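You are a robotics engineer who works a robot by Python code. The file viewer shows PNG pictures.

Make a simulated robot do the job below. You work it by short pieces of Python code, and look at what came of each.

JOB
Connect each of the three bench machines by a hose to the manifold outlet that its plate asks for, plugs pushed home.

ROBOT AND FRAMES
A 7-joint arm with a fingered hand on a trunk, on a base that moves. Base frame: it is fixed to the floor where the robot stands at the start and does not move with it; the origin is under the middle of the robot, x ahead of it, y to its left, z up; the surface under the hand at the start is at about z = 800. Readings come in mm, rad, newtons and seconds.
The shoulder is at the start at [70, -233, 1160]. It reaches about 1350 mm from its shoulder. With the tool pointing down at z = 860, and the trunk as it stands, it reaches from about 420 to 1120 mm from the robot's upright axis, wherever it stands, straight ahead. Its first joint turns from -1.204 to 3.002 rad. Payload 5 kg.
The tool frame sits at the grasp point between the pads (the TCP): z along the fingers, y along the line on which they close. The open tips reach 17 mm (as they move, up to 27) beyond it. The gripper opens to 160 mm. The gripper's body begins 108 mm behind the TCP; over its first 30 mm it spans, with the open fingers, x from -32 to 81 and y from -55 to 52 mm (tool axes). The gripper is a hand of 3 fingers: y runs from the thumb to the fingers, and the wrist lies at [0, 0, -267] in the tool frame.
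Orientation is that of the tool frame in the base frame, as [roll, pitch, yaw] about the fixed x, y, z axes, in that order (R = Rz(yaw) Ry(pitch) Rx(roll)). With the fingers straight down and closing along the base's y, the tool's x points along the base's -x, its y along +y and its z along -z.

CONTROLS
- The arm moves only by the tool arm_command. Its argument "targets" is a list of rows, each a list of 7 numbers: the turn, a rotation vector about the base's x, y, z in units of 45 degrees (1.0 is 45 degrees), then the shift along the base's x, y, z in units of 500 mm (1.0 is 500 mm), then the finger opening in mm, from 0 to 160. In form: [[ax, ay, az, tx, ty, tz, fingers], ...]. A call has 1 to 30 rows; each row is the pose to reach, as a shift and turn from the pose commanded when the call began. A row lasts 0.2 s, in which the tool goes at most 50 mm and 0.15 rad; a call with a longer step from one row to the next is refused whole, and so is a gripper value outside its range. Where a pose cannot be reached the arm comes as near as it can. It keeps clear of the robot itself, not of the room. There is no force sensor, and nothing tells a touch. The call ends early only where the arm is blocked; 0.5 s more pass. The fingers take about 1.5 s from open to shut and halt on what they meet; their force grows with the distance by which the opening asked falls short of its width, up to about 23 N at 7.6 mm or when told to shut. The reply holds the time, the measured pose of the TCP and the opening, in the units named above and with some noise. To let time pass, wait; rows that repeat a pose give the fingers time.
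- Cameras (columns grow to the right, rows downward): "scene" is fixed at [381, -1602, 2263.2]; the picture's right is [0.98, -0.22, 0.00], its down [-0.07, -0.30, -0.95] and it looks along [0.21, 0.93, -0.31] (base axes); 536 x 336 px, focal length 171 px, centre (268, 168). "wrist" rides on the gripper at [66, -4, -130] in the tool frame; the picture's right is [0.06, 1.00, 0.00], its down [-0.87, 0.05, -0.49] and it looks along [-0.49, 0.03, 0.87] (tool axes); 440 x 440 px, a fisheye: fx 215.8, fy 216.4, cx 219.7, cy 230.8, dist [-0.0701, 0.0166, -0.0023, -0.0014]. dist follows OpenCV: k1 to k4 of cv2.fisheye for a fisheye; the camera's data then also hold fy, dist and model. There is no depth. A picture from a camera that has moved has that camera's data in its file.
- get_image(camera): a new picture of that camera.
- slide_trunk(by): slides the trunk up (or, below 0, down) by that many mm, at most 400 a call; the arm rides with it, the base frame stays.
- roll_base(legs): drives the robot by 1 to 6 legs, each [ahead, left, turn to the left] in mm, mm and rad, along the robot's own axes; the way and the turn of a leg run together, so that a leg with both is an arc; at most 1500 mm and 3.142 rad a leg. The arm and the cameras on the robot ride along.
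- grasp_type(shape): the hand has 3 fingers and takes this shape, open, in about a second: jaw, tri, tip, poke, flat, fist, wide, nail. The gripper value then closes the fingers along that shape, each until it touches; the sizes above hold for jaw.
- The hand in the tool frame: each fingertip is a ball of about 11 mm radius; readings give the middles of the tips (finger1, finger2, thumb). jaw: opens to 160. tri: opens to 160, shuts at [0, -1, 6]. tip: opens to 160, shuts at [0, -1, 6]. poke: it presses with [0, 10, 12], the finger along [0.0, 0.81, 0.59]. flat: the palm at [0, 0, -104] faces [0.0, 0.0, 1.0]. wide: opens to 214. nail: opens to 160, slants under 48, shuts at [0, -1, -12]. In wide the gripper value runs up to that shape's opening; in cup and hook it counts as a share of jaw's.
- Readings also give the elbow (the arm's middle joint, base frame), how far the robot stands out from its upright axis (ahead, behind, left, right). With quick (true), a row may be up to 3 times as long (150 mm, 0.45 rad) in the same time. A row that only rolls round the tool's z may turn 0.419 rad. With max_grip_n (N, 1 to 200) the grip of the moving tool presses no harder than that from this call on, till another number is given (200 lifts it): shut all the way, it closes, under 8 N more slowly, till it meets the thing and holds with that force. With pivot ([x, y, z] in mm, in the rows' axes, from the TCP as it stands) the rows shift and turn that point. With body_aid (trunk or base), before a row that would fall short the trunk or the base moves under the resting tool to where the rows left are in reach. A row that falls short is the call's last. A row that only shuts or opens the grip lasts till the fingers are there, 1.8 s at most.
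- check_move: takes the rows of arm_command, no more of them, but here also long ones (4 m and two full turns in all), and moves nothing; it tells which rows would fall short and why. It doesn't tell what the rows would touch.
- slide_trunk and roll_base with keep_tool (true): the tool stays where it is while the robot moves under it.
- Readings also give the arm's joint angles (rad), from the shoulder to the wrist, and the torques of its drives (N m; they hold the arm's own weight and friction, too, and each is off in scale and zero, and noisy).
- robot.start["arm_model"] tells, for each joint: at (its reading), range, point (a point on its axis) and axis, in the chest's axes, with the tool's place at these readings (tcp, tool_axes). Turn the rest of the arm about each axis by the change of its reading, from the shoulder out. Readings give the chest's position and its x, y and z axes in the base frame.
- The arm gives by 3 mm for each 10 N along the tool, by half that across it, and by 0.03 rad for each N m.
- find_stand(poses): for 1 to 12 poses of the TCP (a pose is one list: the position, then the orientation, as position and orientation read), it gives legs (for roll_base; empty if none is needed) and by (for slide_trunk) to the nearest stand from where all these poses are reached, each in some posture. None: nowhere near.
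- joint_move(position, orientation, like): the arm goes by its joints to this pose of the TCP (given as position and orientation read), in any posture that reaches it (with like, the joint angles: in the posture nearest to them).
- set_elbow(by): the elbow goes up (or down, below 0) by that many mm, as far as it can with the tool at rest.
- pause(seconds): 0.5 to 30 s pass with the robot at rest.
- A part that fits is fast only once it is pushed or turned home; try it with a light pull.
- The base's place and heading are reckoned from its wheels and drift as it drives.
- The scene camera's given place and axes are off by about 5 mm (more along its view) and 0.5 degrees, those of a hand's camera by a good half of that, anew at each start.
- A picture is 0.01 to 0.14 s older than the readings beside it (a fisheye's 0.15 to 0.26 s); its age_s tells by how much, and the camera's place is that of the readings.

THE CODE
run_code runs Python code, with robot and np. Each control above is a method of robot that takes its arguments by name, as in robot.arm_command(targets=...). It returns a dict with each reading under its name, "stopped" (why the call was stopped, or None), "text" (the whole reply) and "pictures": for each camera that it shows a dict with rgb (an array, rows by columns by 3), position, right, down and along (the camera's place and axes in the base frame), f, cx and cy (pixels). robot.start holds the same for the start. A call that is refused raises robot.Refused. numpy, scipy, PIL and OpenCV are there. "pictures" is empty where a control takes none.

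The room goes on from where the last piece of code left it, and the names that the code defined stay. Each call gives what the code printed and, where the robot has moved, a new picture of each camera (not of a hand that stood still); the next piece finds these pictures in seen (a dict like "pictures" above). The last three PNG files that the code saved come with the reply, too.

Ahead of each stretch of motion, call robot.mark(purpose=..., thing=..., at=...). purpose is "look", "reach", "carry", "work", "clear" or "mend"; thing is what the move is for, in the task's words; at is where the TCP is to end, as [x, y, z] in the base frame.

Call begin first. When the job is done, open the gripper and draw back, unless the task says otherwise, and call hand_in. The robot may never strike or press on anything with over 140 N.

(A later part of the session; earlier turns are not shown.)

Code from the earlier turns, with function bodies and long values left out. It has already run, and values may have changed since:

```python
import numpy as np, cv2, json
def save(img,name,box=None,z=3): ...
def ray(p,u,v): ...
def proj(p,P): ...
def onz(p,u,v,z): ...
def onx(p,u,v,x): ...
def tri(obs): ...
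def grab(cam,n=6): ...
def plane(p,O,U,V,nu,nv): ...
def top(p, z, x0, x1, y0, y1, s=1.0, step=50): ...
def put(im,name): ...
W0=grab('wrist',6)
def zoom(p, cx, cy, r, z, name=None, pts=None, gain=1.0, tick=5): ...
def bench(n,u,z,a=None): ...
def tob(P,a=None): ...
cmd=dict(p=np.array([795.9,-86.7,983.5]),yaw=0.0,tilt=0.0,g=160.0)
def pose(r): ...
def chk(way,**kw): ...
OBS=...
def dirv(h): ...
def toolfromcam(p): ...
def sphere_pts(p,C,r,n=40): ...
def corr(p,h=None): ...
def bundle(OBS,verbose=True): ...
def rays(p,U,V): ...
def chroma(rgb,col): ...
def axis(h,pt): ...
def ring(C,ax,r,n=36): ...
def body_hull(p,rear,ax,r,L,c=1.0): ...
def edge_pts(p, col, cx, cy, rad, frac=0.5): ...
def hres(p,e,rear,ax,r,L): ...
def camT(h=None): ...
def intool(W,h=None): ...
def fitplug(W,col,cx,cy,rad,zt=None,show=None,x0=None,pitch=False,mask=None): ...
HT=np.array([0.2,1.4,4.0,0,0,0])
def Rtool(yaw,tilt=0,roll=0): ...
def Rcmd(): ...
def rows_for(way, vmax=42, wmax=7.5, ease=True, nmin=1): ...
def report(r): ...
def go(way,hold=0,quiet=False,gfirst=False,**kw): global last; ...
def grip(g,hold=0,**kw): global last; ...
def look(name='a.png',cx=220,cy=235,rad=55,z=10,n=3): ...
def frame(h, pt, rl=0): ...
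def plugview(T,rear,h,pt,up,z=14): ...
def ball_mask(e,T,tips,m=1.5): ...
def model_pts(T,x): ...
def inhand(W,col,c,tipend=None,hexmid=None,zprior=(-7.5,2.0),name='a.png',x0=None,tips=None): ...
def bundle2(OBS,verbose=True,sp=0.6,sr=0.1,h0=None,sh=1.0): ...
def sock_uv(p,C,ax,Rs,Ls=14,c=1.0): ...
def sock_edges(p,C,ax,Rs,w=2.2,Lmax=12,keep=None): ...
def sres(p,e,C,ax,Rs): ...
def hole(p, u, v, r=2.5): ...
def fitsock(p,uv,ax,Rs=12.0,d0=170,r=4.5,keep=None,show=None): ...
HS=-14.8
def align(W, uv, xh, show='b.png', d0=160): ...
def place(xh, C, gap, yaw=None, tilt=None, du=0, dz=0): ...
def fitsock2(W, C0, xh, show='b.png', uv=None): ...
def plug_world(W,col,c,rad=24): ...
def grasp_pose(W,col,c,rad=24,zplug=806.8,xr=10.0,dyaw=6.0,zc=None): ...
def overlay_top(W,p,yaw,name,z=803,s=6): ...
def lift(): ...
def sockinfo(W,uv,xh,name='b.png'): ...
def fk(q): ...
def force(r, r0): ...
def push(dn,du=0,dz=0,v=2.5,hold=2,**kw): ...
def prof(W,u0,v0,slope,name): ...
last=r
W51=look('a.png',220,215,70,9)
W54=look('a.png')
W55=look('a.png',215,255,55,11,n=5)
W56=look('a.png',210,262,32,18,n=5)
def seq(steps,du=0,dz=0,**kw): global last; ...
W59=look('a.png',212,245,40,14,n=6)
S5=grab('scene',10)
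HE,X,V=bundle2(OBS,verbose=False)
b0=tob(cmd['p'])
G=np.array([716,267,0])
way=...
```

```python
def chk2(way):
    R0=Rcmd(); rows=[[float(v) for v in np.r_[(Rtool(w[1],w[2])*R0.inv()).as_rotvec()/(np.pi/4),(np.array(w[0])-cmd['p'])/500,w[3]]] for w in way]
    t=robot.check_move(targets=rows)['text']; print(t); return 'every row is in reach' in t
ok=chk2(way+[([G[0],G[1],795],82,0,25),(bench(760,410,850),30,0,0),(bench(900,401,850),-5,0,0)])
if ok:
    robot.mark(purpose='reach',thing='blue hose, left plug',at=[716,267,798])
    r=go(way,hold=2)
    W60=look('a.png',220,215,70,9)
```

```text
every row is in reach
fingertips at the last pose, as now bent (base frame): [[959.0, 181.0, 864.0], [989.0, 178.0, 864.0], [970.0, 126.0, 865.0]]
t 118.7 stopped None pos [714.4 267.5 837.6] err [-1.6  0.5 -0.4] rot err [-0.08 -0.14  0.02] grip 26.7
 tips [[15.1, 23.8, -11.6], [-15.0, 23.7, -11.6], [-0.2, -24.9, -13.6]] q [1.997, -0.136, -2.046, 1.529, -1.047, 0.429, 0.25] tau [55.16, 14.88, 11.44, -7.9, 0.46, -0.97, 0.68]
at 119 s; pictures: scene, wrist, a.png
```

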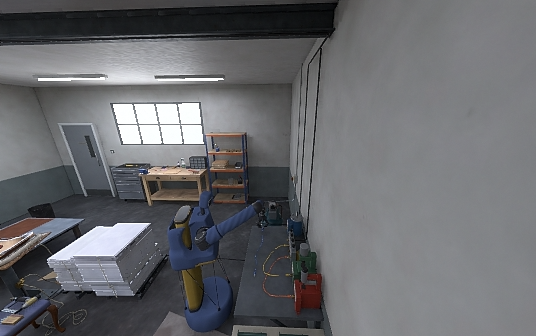

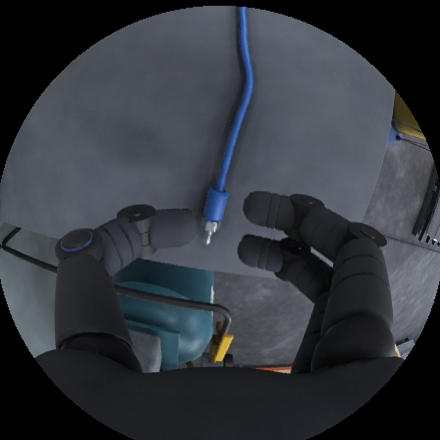

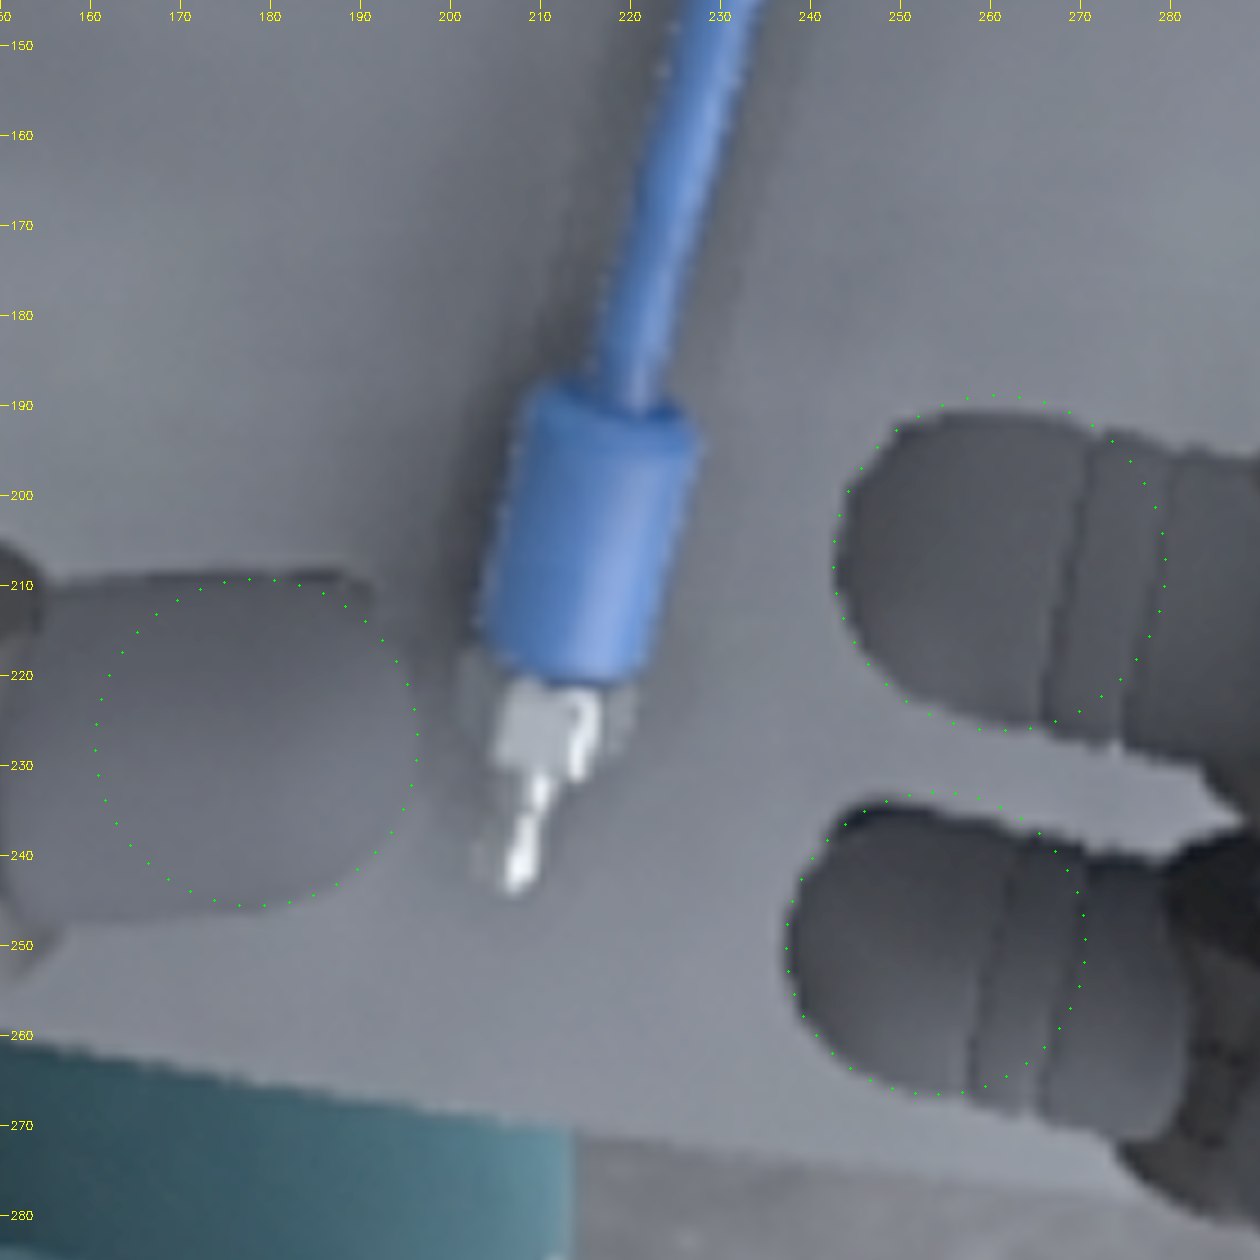

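```python
def chroma(rgb,col):
    f=rgb.astype(float); R,G,B=f[...,0],f[...,1],f[...,2]
    if col=='orange': return (R-B)
    if col=='yellow': return ((R+G)/2-B)
    if col=='blue': return (B-R)-10
gp,gy=grasp_pose(W60,'blue',(215,204.5),xr=8.5,dyaw=8.5)
gp=gp+Rtool(gy).apply([0,-0.6,0]); gp[2]=min(gp[2],796.0)
r=go([(gp+[0,0,18],gy,0,25),(gp,gy,0,25)],vmax=13,hold=2)
W61=look('a.png'); x,a=plug_world(W61,'blue',(218,232),30)
```

```text
rear [ 8.87 -1.16 33.68] dir [189.4   0. ] r,L 7.5 24.2 res 0.21 85
 measured z of plug 804.9 tool [713.7 265.4 838.6] err [-2.3 -1.6  0.6]
rear [ 8.98 -1.28 31.84] dir [189.4   0. ] r,L 7.56 23.1 res 0.11 85
 heading 72.6 grasp [716.9 266.4 796.5] 81.1
t 120.4 stopped None pos [716.7 265.6 797.9] err [-0.8 -0.7  1.9] rot err [-0.08 -0.14  0.19] grip 26.7
 tips [[15.2, 23.0, -11.9], [-14.4, 23.1, -12.1], [-0.2, -24.9, -13.6]] q [1.943, -0.147, -2.066, 1.515, -1.035, 0.387, 0.26] tau [52.48, 10.95, 10.67, -5.51, 0.56, -0.73, 0.69]
rear [ 8.36 -0.51 -8.34] dir [188.5   0. ] r,L 7.5 24.2 res 0.17 85
 measured z of plug 807.8 tool [715.6 265.8 799.5] err [-1.9 -0.5  3.5]
at 120 s; pictures: scene, wrist, a.png
```

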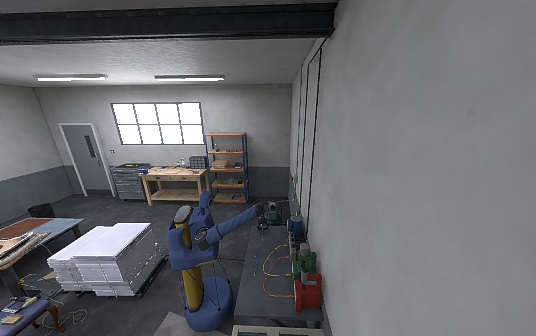

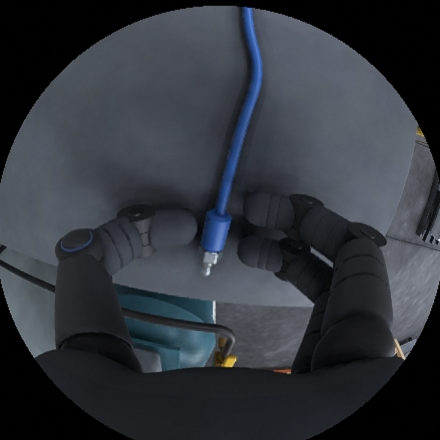

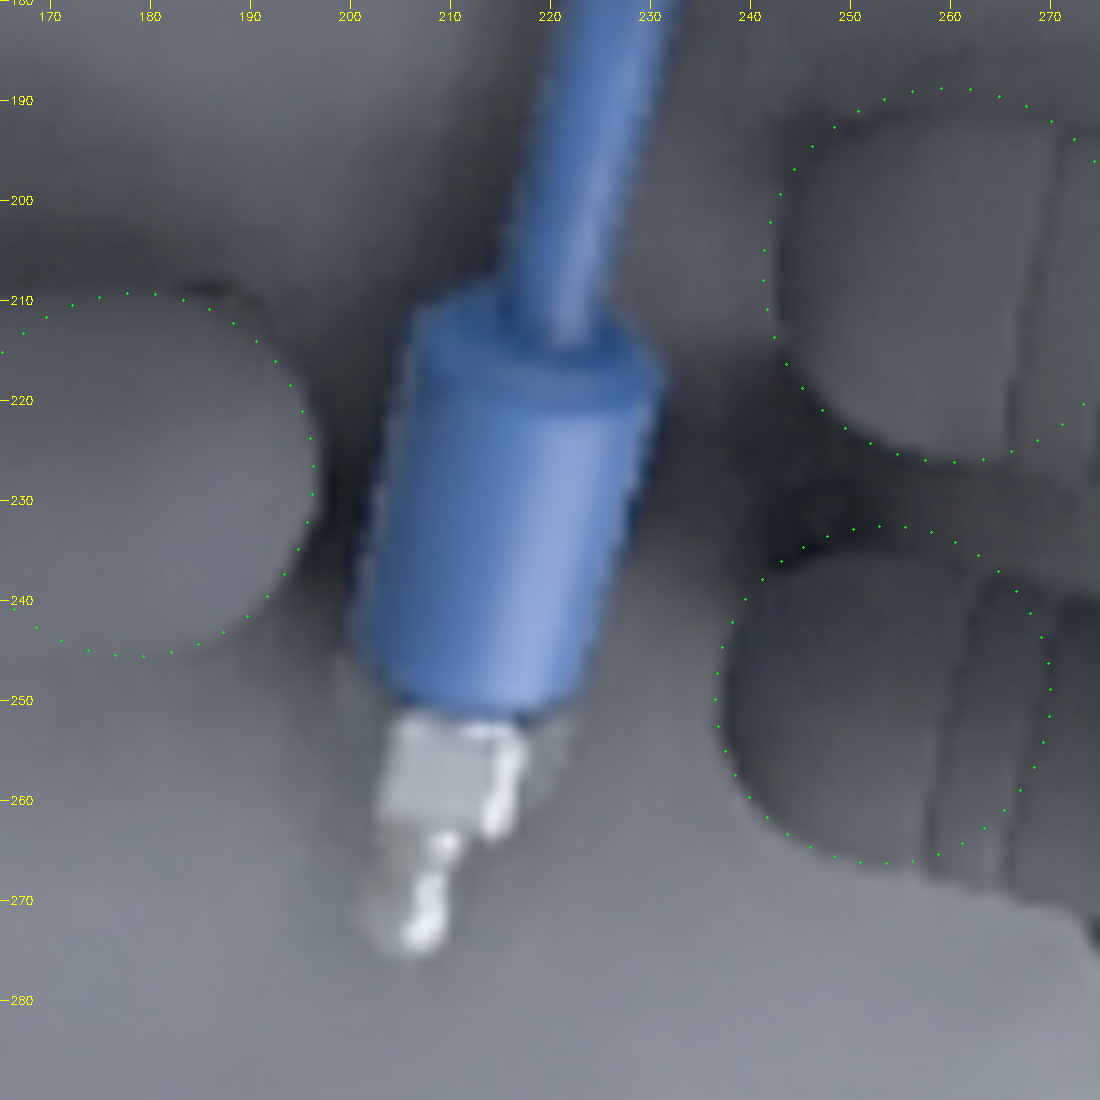

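```python
r=go([(cmd['p']+Rcmd().apply([1.2,-0.6,0])+[0,0,-1.0],cmd['yaw'],0,0)],nmin=1,hold=6,max_grip_n=12)
W62=look('b.png')
robot.mark(purpose='carry',thing='blue hose plug to the blue machine',at=[945,163,851])
if r['grip_width']>7: g=lift()
W63=look('a.png')
```

```text
t 122.2 stopped None pos [716.3 264.5 796.8] err [-1.6 -0.5  1.8] rot err [-0.06 -0.02  0.19] grip 8.6
 tips [[14.0, 12.9, -12.4], [-14.7, 13.7, -11.8], [-0.1, -16.8, -13.9]] q [1.943, -0.147, -2.068, 1.511, -1.035, 0.387, 0.257] tau [49.99, 13.16, 8.37, -4.19, 0.6, -1.06, 0.83]
t 123.3 stopped None pos [716.2 264.4 818.5] err [-1.7 -0.6  1.5] rot err [ 0.03 -0.16  0.19] grip 7.0
 tips [[14.0, 12.9, -12.4], [-14.7, 13.5, -10.2], [-0.2, -17.7, -12.6]] q [1.974, -0.14, -2.059, 1.524, -1.038, 0.412, 0.262] tau [52.2, 13.7, 10.88, -7.78, 0.46, -0.92, 0.77]
at 123 s; pictures: scene, wrist, b.png, a.png
```

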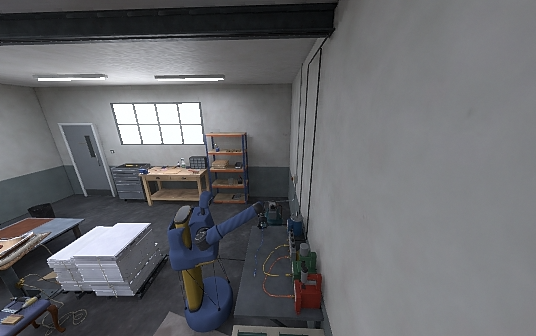

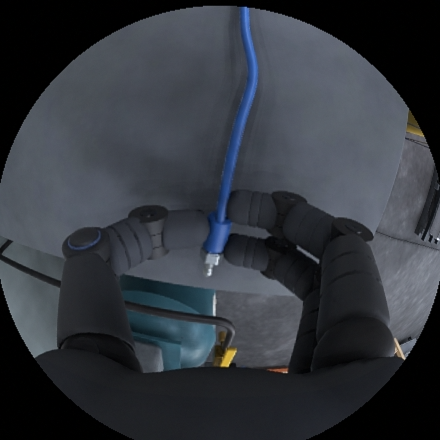

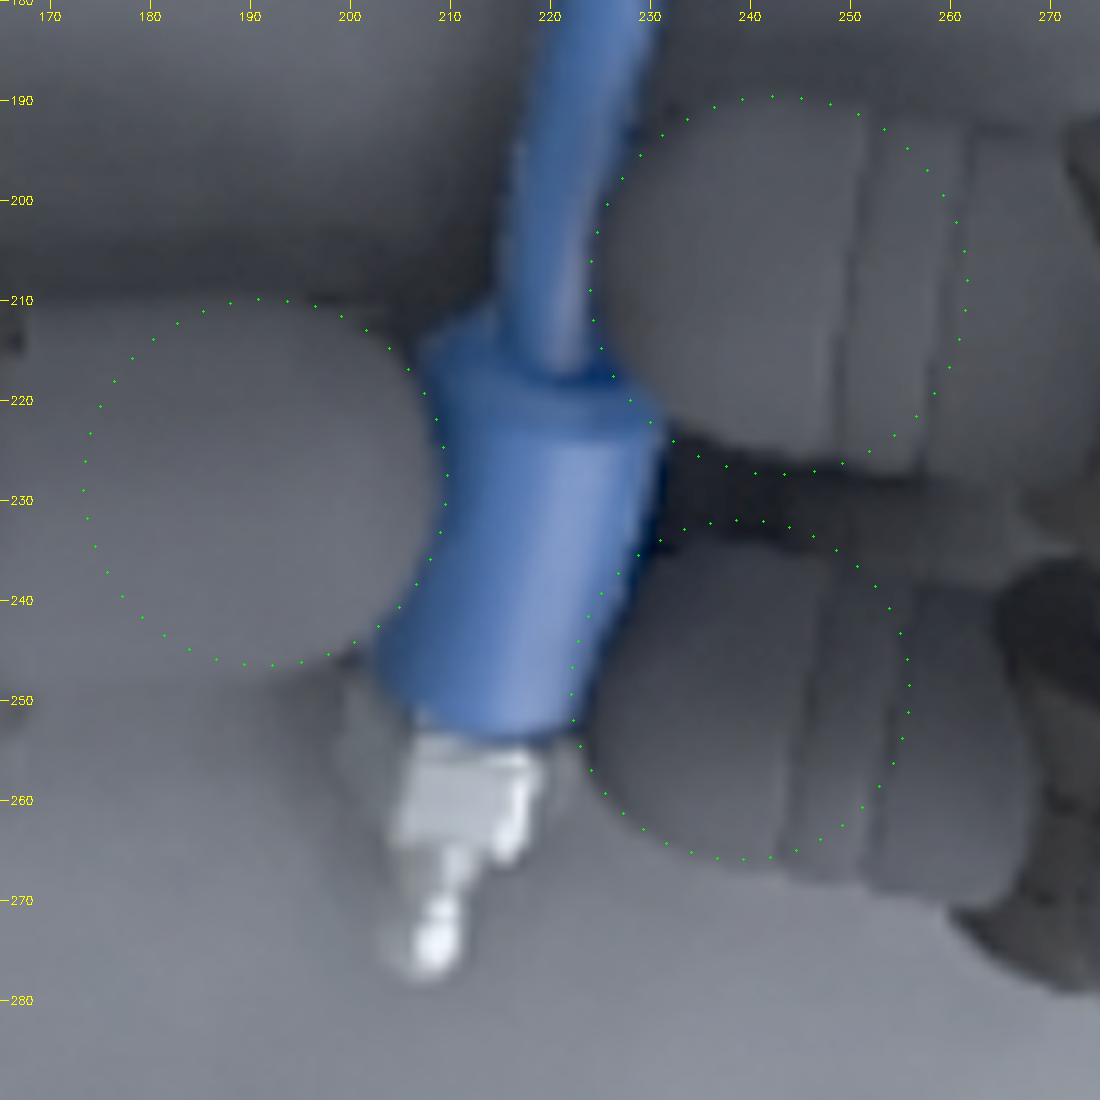

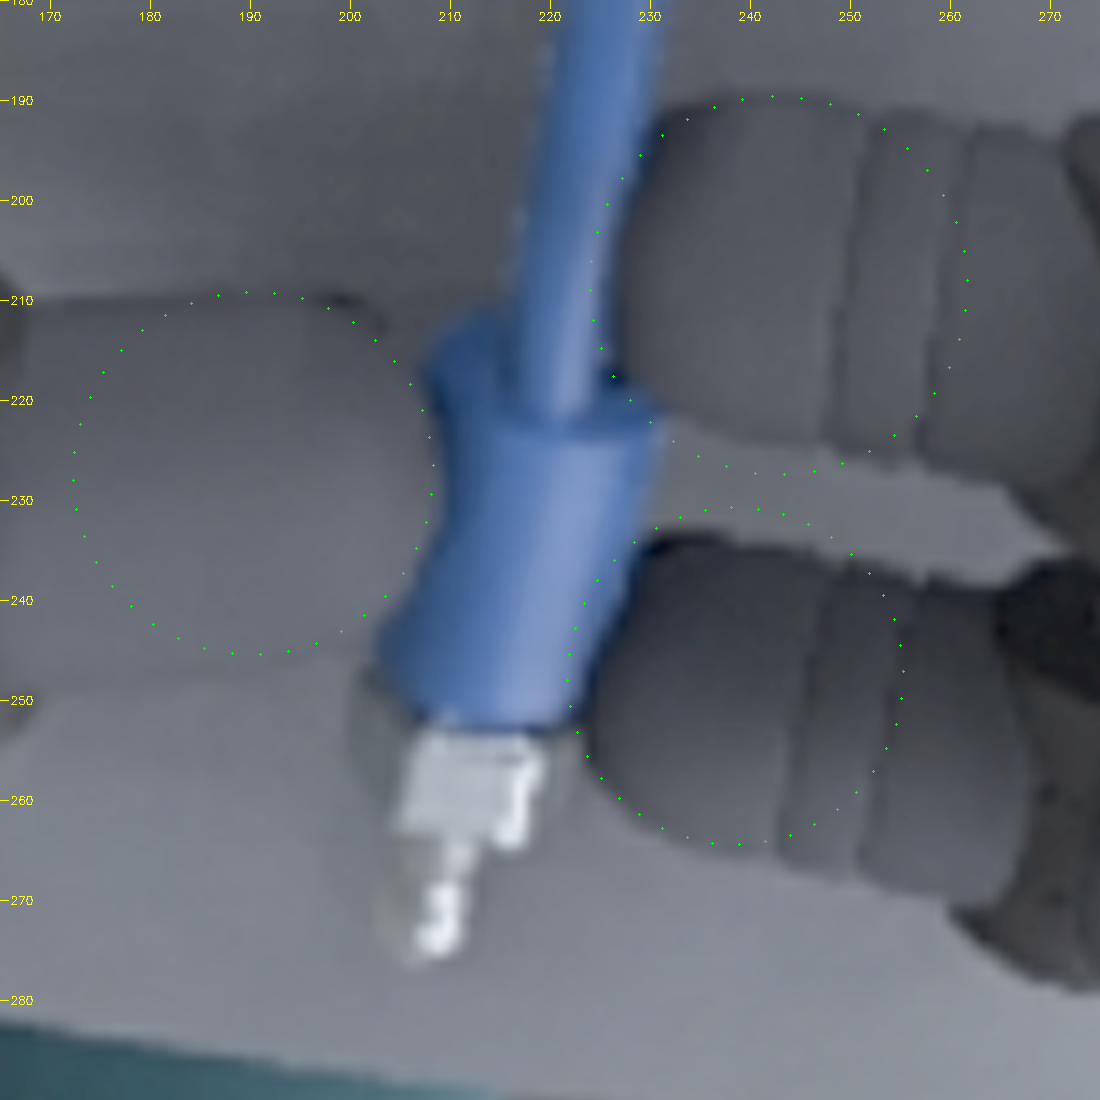

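```python
yaw=HS+9.5
M=bench(925.5,402.8,856.5)
pre=M-14*dirv(HS)-Rtool(yaw).apply([-41.3,-6.7,-7.0]); print(tob(pre))
r=go([(bench(675,430,848),62,0,0),(bench(800,405,850),14,0,0),(pre,yaw,0,0)],vmax=24,wmax=7,hold=2)
W64=look('a.png',215,255,55,11,n=5)
save(W64['rgb'][::-1,::-1],'b.png',None,2.5)
```

```text
[869.66165318 402.39673275 849.5       ]
t 127.4 stopped None pos [944.  162.3 853.7] err [-0.2 -1.3  4.2] rot err [-0.14  0.07  0.34] grip 7.0
 tips [[14.0, 12.9, -12.4], [-14.7, 14.2, -12.3], [-0.2, -17.7, -12.6]] q [1.845, -0.134, -2.091, 0.918, -1.276, 0.541, 1.152] tau [63.61, 9.34, 7.46, -9.1, 0.75, -0.97, 0.83]
at 127 s; pictures: scene, wrist, a.png, b.png
```

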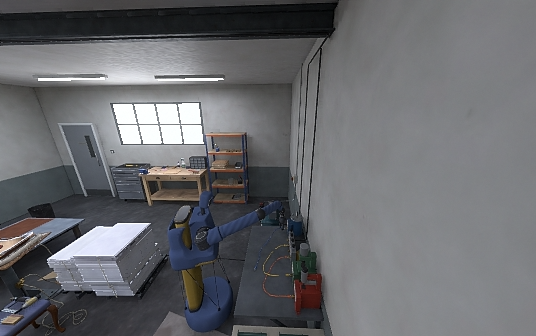

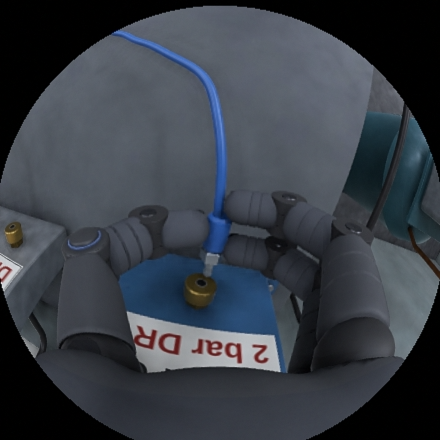

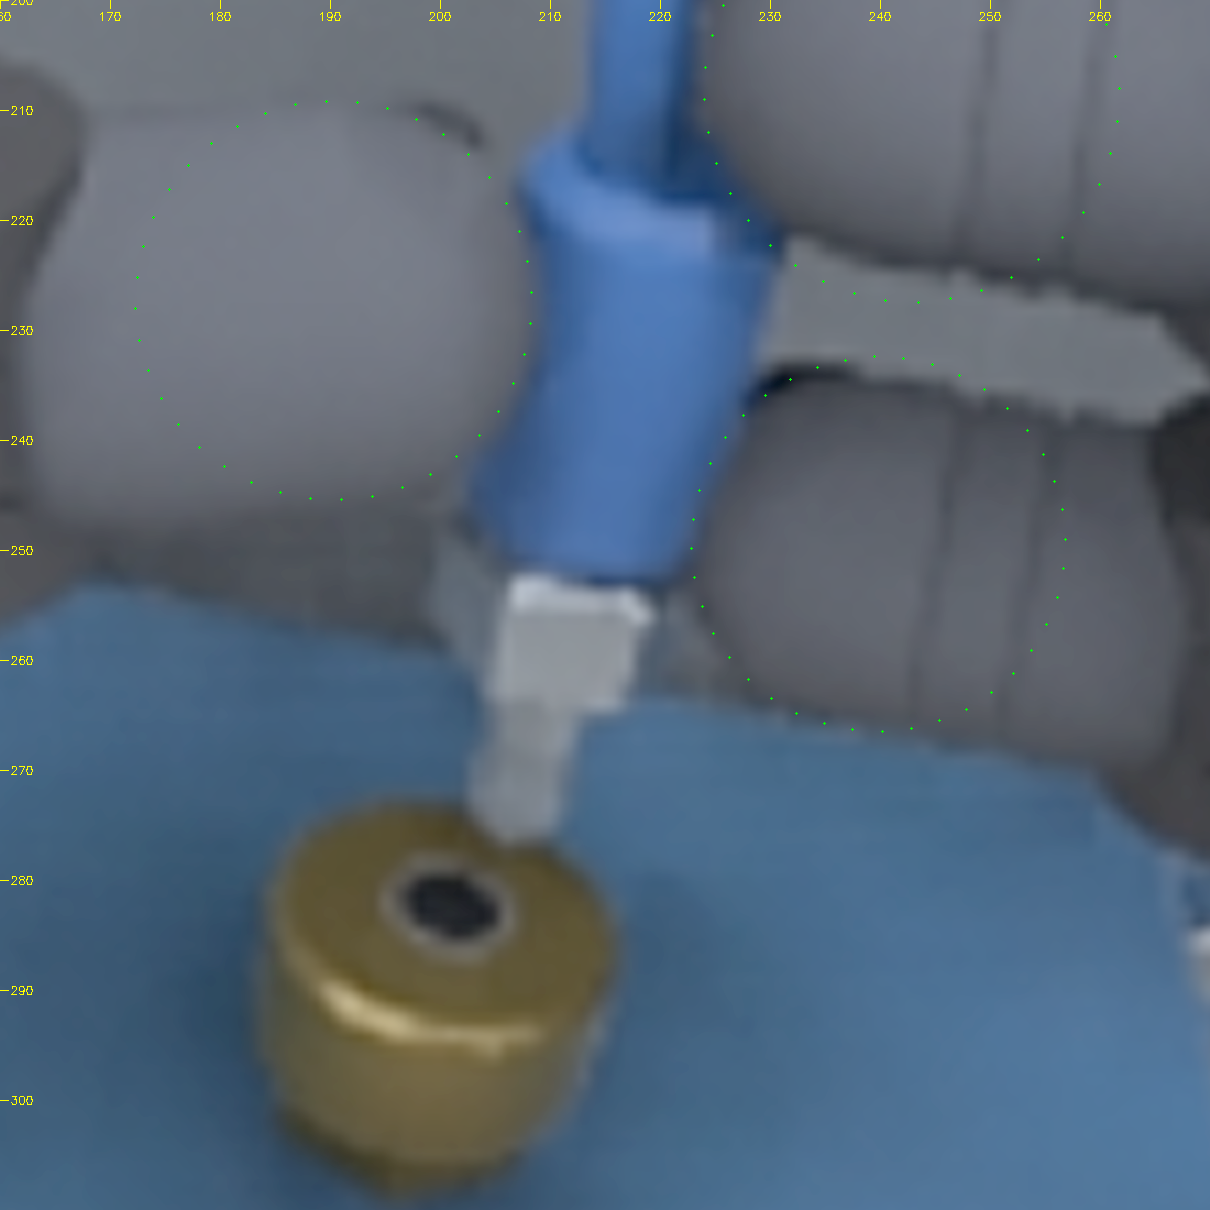

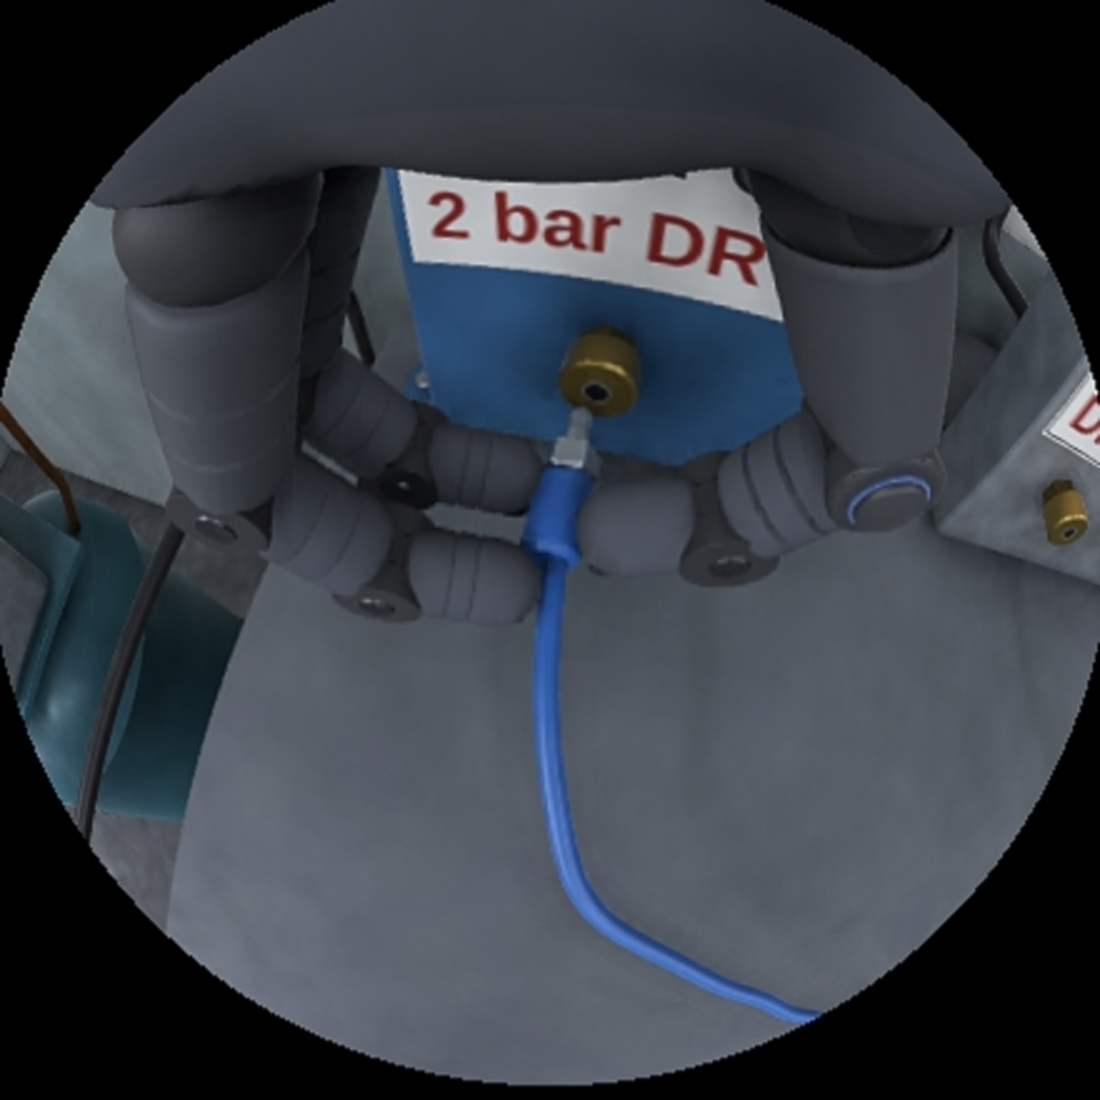

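```python
xh,tipT,_=inhand(W64,'blue',(218,234),tipend=(206.6,276.9),hexmid=(210.3,264.3),zprior=(-7.3,1.0),x0=[7,0,-7,189,0])
o,d,Dd=sockinfo(W64,(200.9,282.3),xh)
print(tob(np.array(last['position'])-cmd['p']).round(1))
```

```text
rear [ 6.1  0.5 -5.5] dir,pitch(+ = tip down) [188.6  -2.5] sd [0.7 0.1 1.1 0.3 0.8] tip [-41.8  -6.7  -7.6] n 33 res 0.45 [[206.6, 276.9], [210.3, 264.1]]
uv [201.02 282.18] size D 168.8 res 0.07 err [-1.3 -1.1  3.6]
165.8 tip-sock [-9.4  2.7  1.1] cmd coords [921.4 400.1 856. ] meas coords [920.2 399.4 859.7]
168.8 tip-sock [-11.4   2.5   3.2] cmd coords [923.5 400.4 853.9] meas coords [922.2 399.6 857.5]
171.8 tip-sock [-13.5   2.3   5.4] cmd coords [925.5 400.6 851.7] meas coords [924.3 399.8 855.3]
[ 0.2 -1.3  4.2]
at 127 s; pictures: a.png, b.png
```

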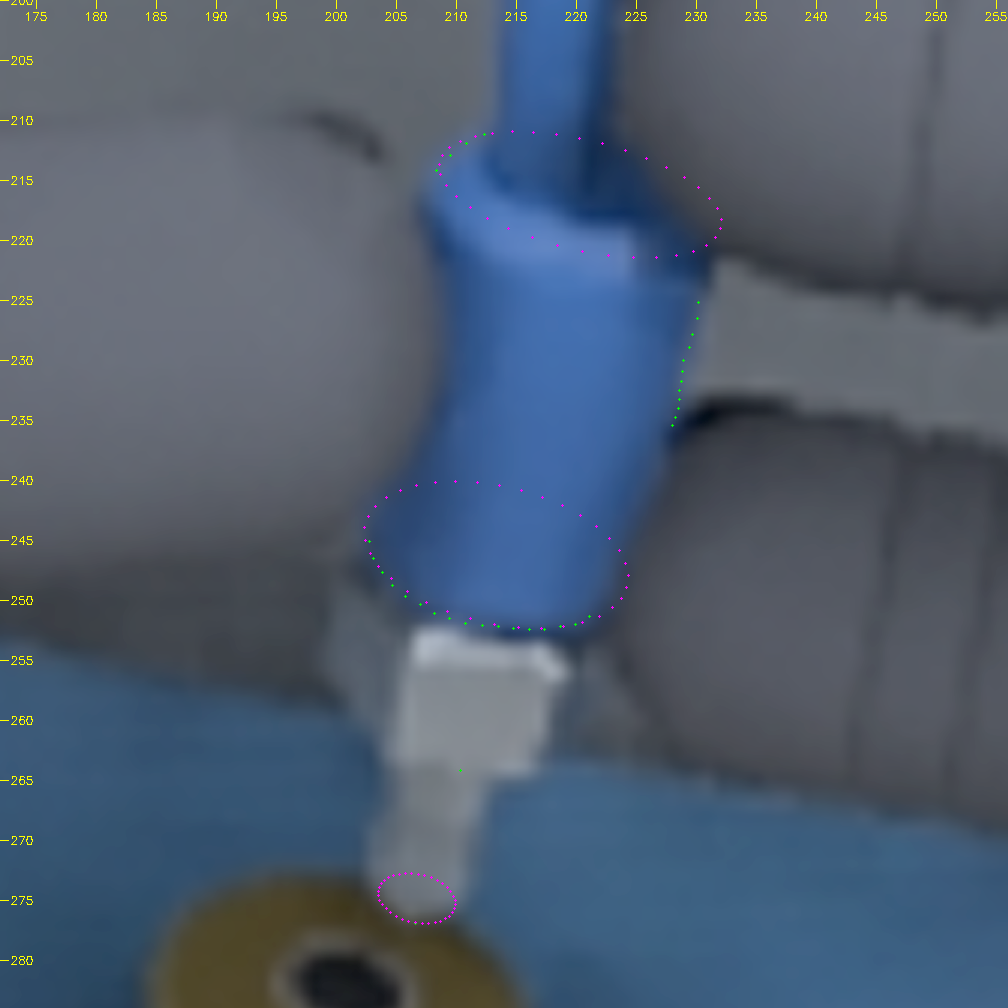

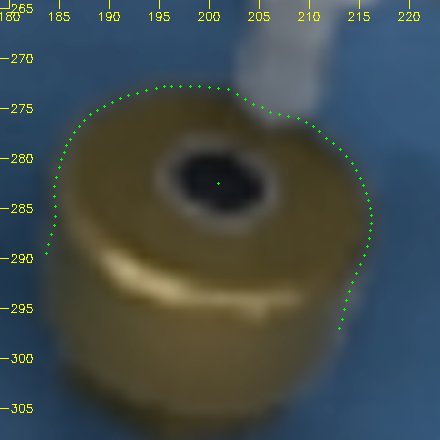

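```python
C=o+d*167.3
w=place(xh,C,2.0,yaw=HS+8.8,tilt=-1.0)
robot.mark(purpose='work',thing='blue plug into the blue machine inlet',at=[float(v) for v in w[0]+16*dirv(HS)])
r=go([w],vmax=4,ease=False,hold=2); r_free=last
W65=look('a.png',210,262,32,18,n=5)
print(proj(intool(W65,HT),tipT),proj(intool(W65,HT),tipT+2*axis(xh[3],0)))
```

```text
t 128.5 stopped None pos [949.1 158.5 849.8] err [-2.5 -0.9  1.7] rot err [-0.16 -0.12  0.07] grip 7.0
 tips [[14.7, 12.4, -12.0], [-14.7, 14.2, -12.3], [-0.2, -17.7, -12.6]] q [1.833, -0.148, -2.107, 0.867, -1.29, 0.574, 1.127] tau [63.78, 8.83, 7.53, -10.04, 0.53, -1.0, 0.93]
[206.7389396  274.85073866] [206.27230404 276.81873918]
at 129 s; pictures: scene, wrist, a.png
```

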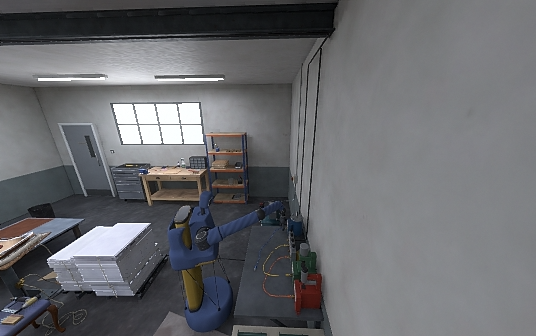

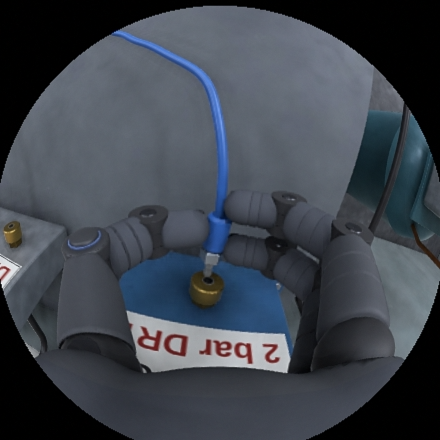

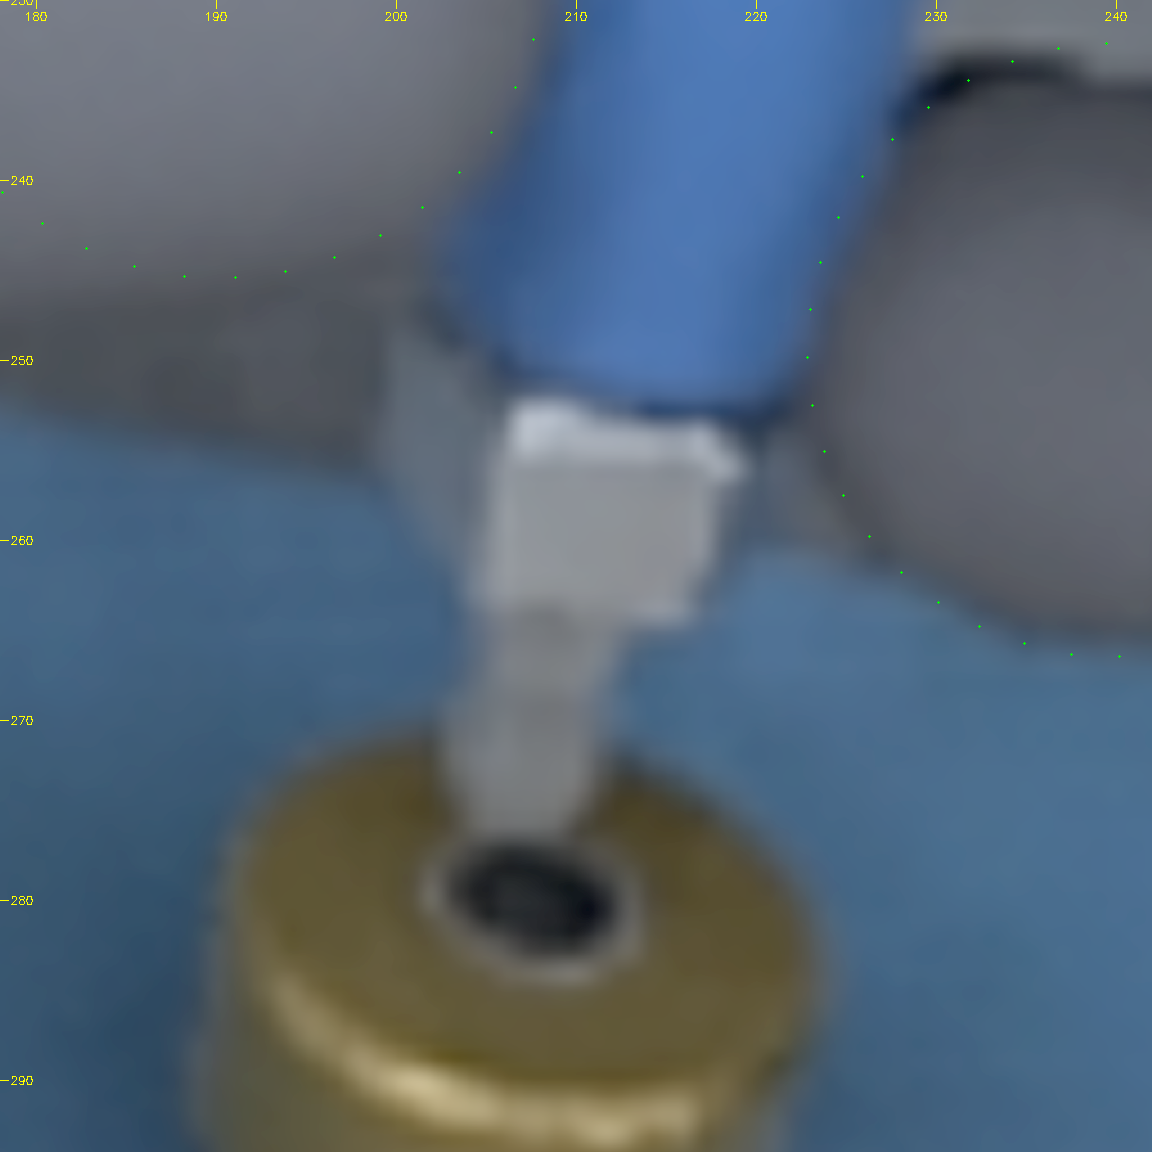

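```python
W66=look('a.png',210,266,32,18,n=5)
print(cmd, tob(cmd['p']))
print(last['text'])
o,d,Dd=sockinfo(W66,(207.4,280.1),xh)
import inspect
```

```text
{'p': array([951.63385545, 159.44279276, 848.0750087 ]), 'yaw': np.float64(-6.0), 'tilt': np.float64(-1.0), 'g': np.float64(0.0), 'roll': np.float64(0.0)} [877.94088678 400.31087709 848.0750087 ]
time_s: 128.5
position: [949.1, 158.5, 849.8]
orientation: [-3.139, -0.015, 3.038]
grip_width: 7.0
shape: nail
fingertips: [[14.7, 12.4, -12.0], [-14.7, 14.2, -12.3], [-0.2, -17.7, -12.6]]
joint angles: [1.833, -0.148, -2.107, 0.867, -1.29, 0.574, 1.127]
joint torques: [63.78, 8.83, 7.53, -10.04, 0.53, -1.0, 0.93]
elbow: [606.4, -119.5, 1287.8]
joints allow a turn about the tool's z of: [1.92, -4.538]
trunk travel left (down, up): [-550.0, 390.0]
robot x, y, heading: [0.9, 0.6, -0.001]
stands out: [1019.0, 280.0, 281.0, 307.0]
chest position: [12.2, 4.5, 1161.7]
chest axes: [[0.9999, 0.0, -0.0107], [0.0, 1.0, -0.0042], [0.0107, 0.0042, 0.9999]]
uv [207.81 279.73] size D 161.2 res 0.09 err [-3.2 -0.   1.1]
158.2 tip-sock [-2.  -1.3 -2.9] cmd coords [922.5 401.5 857.9] meas coords [919.3 401.7 858.9]
161.2 tip-sock [-4.  -1.6 -0.7] cmd coords [924.4 401.8 855.6] meas coords [921.2 401.9 856.7]
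164.2 tip-sock [-6.  -1.8  1.6] cmd coords [926.4 402.1 853.4] meas coords [923.2 402.2 854.4]
at 129 s; pictures: a.png, b.png
```

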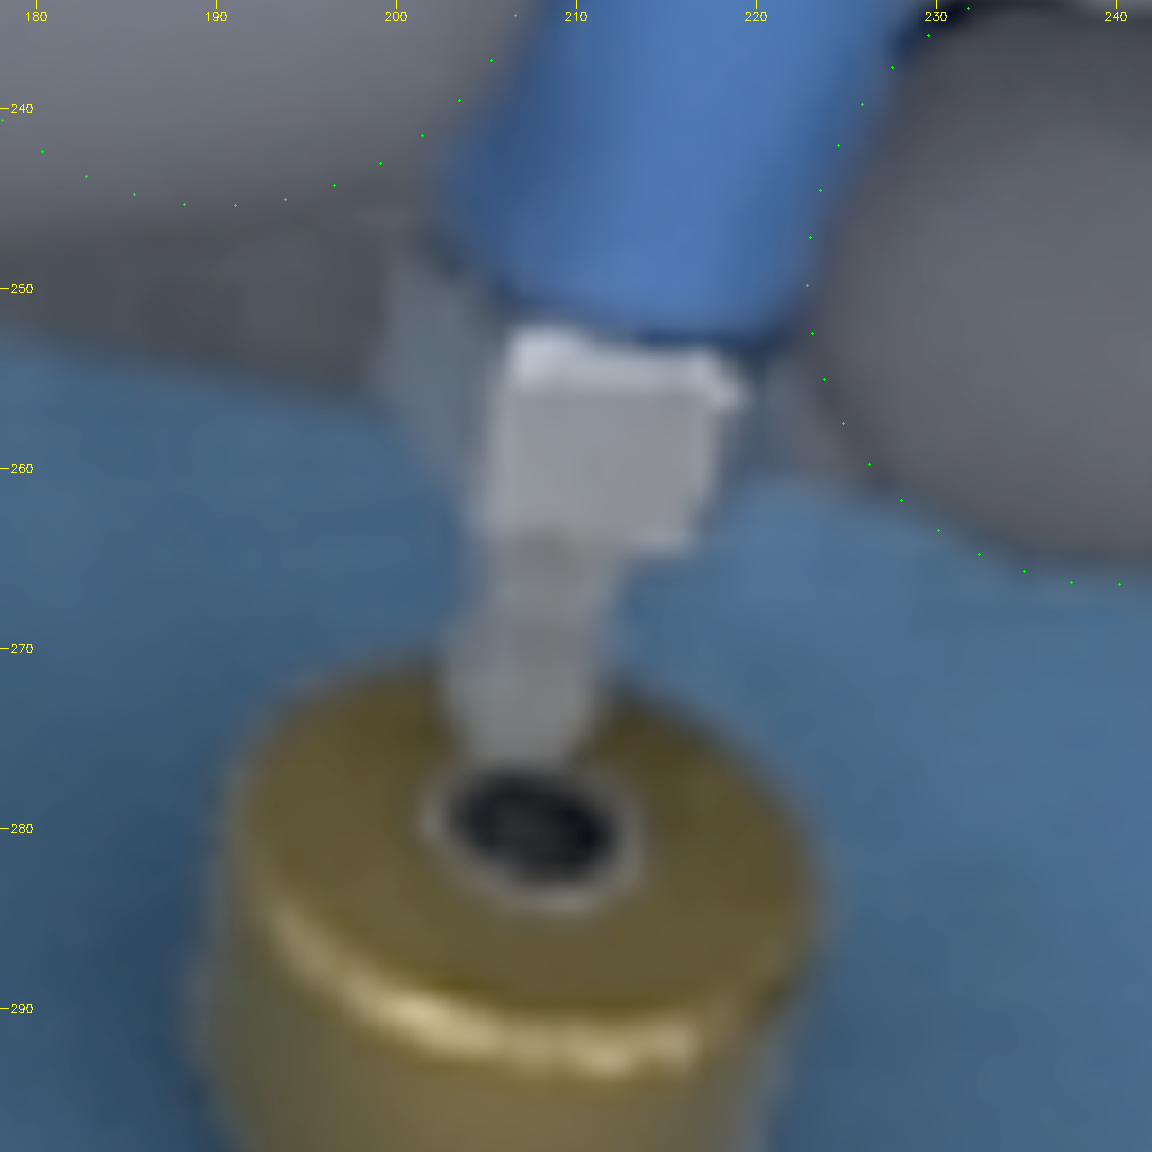

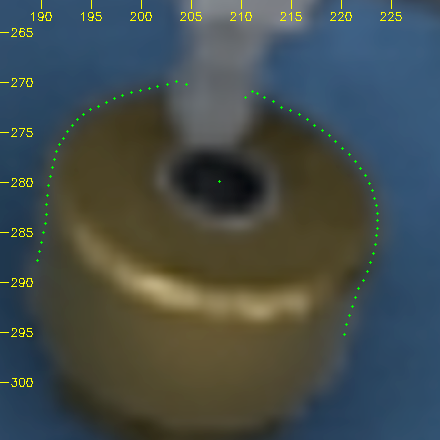

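```python
r=go([(cmd['p']+bench(1.8,1.4,1.4,HS),cmd['yaw'],cmd['tilt'],0)],vmax=3,ease=False,hold=2)
force(r,r_free)
W67=look('a.png',210,266,32,18,n=5)
o,d,Dd=sockinfo(W67,(206.8,277.5),xh)
```

```text
t 129.2 stopped None pos [952.4 159.3 850.5] err [-1.3 -1.   1. ] rot err [-0.16 -0.12  0.07] grip 7.0
 tips [[14.7, 12.4, -12.0], [-14.7, 14.2, -12.3], [-0.2, -17.7, -12.6]] q [1.833, -0.154, -2.112, 0.853, -1.292, 0.581, 1.121] tau [64.02, 10.35, 7.82, -9.23, 0.66, -0.81, 0.75]
 force (n,u,z) [-0.5  0.5  0.1]
uv [206.45 277.16] size D 160.1 res 0.11 err [-0.9 -0.7  0.9]
157.1 tip-sock [-0.1  0.1 -2.5] cmd coords [922.3 401.6 858.9] meas coords [921.5 401.1 859.9]
160.1 tip-sock [-2.1 -0.2 -0.2] cmd coords [924.3 401.8 856.6] meas coords [923.4 401.3 857.6]
163.1 tip-sock [-4.  -0.4  2. ] cmd coords [926.2 402.1 854.3] meas coords [925.4 401.6 855.3]
at 129 s; pictures: scene, wrist, a.png, b.png
```

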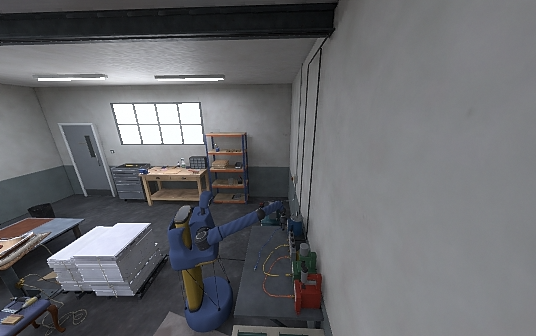

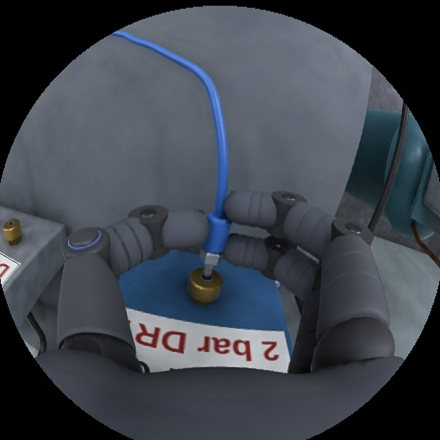

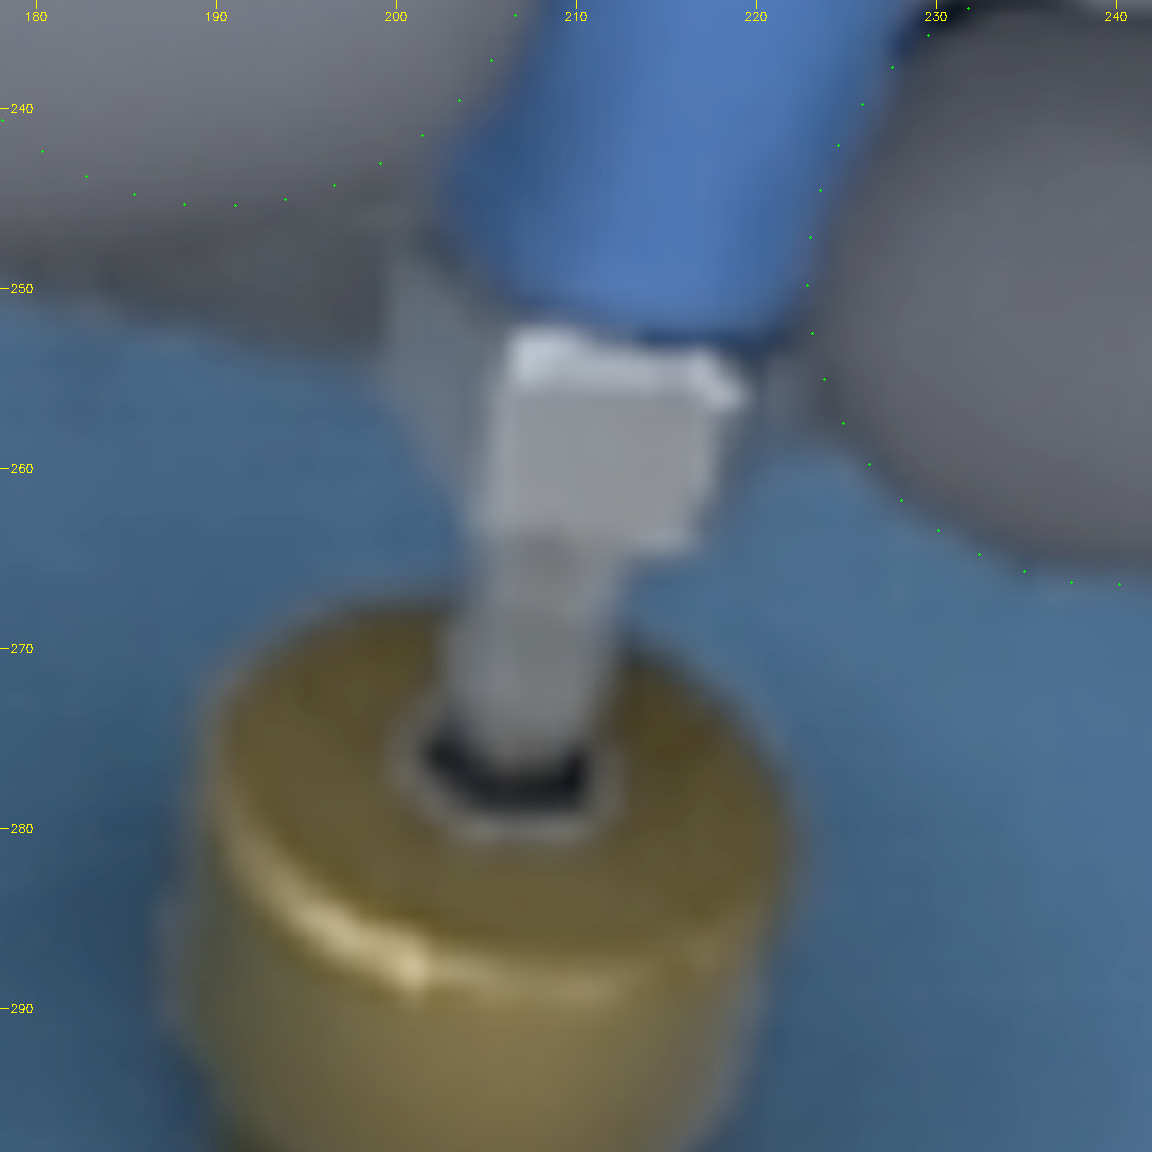

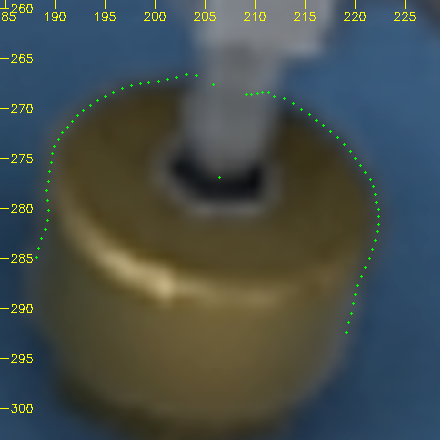

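```python
r_free=last
F=push(5.5,0,0.3)
W68=look('a.png',210,262,32,18,n=5)
```

```text
t 130.7 stopped None pos [958.  159.5 852.5] err [-1.   0.6  2.7] rot err [-0.17 -0.18  0.07] grip 6.5
 tips [[14.7, 12.4, -12.0], [-14.7, 12.6, -10.5], [-0.2, -17.7, -12.6]] q [1.829, -0.164, -2.122, 0.826, -1.295, 0.593, 1.105] tau [64.27, 9.65, 8.07, -9.55, 0.74, -1.2, 0.6]
 force (n,u,z) [ 1.4 -0.1 -0.3]
at 131 s; pictures: scene, wrist, a.png
```

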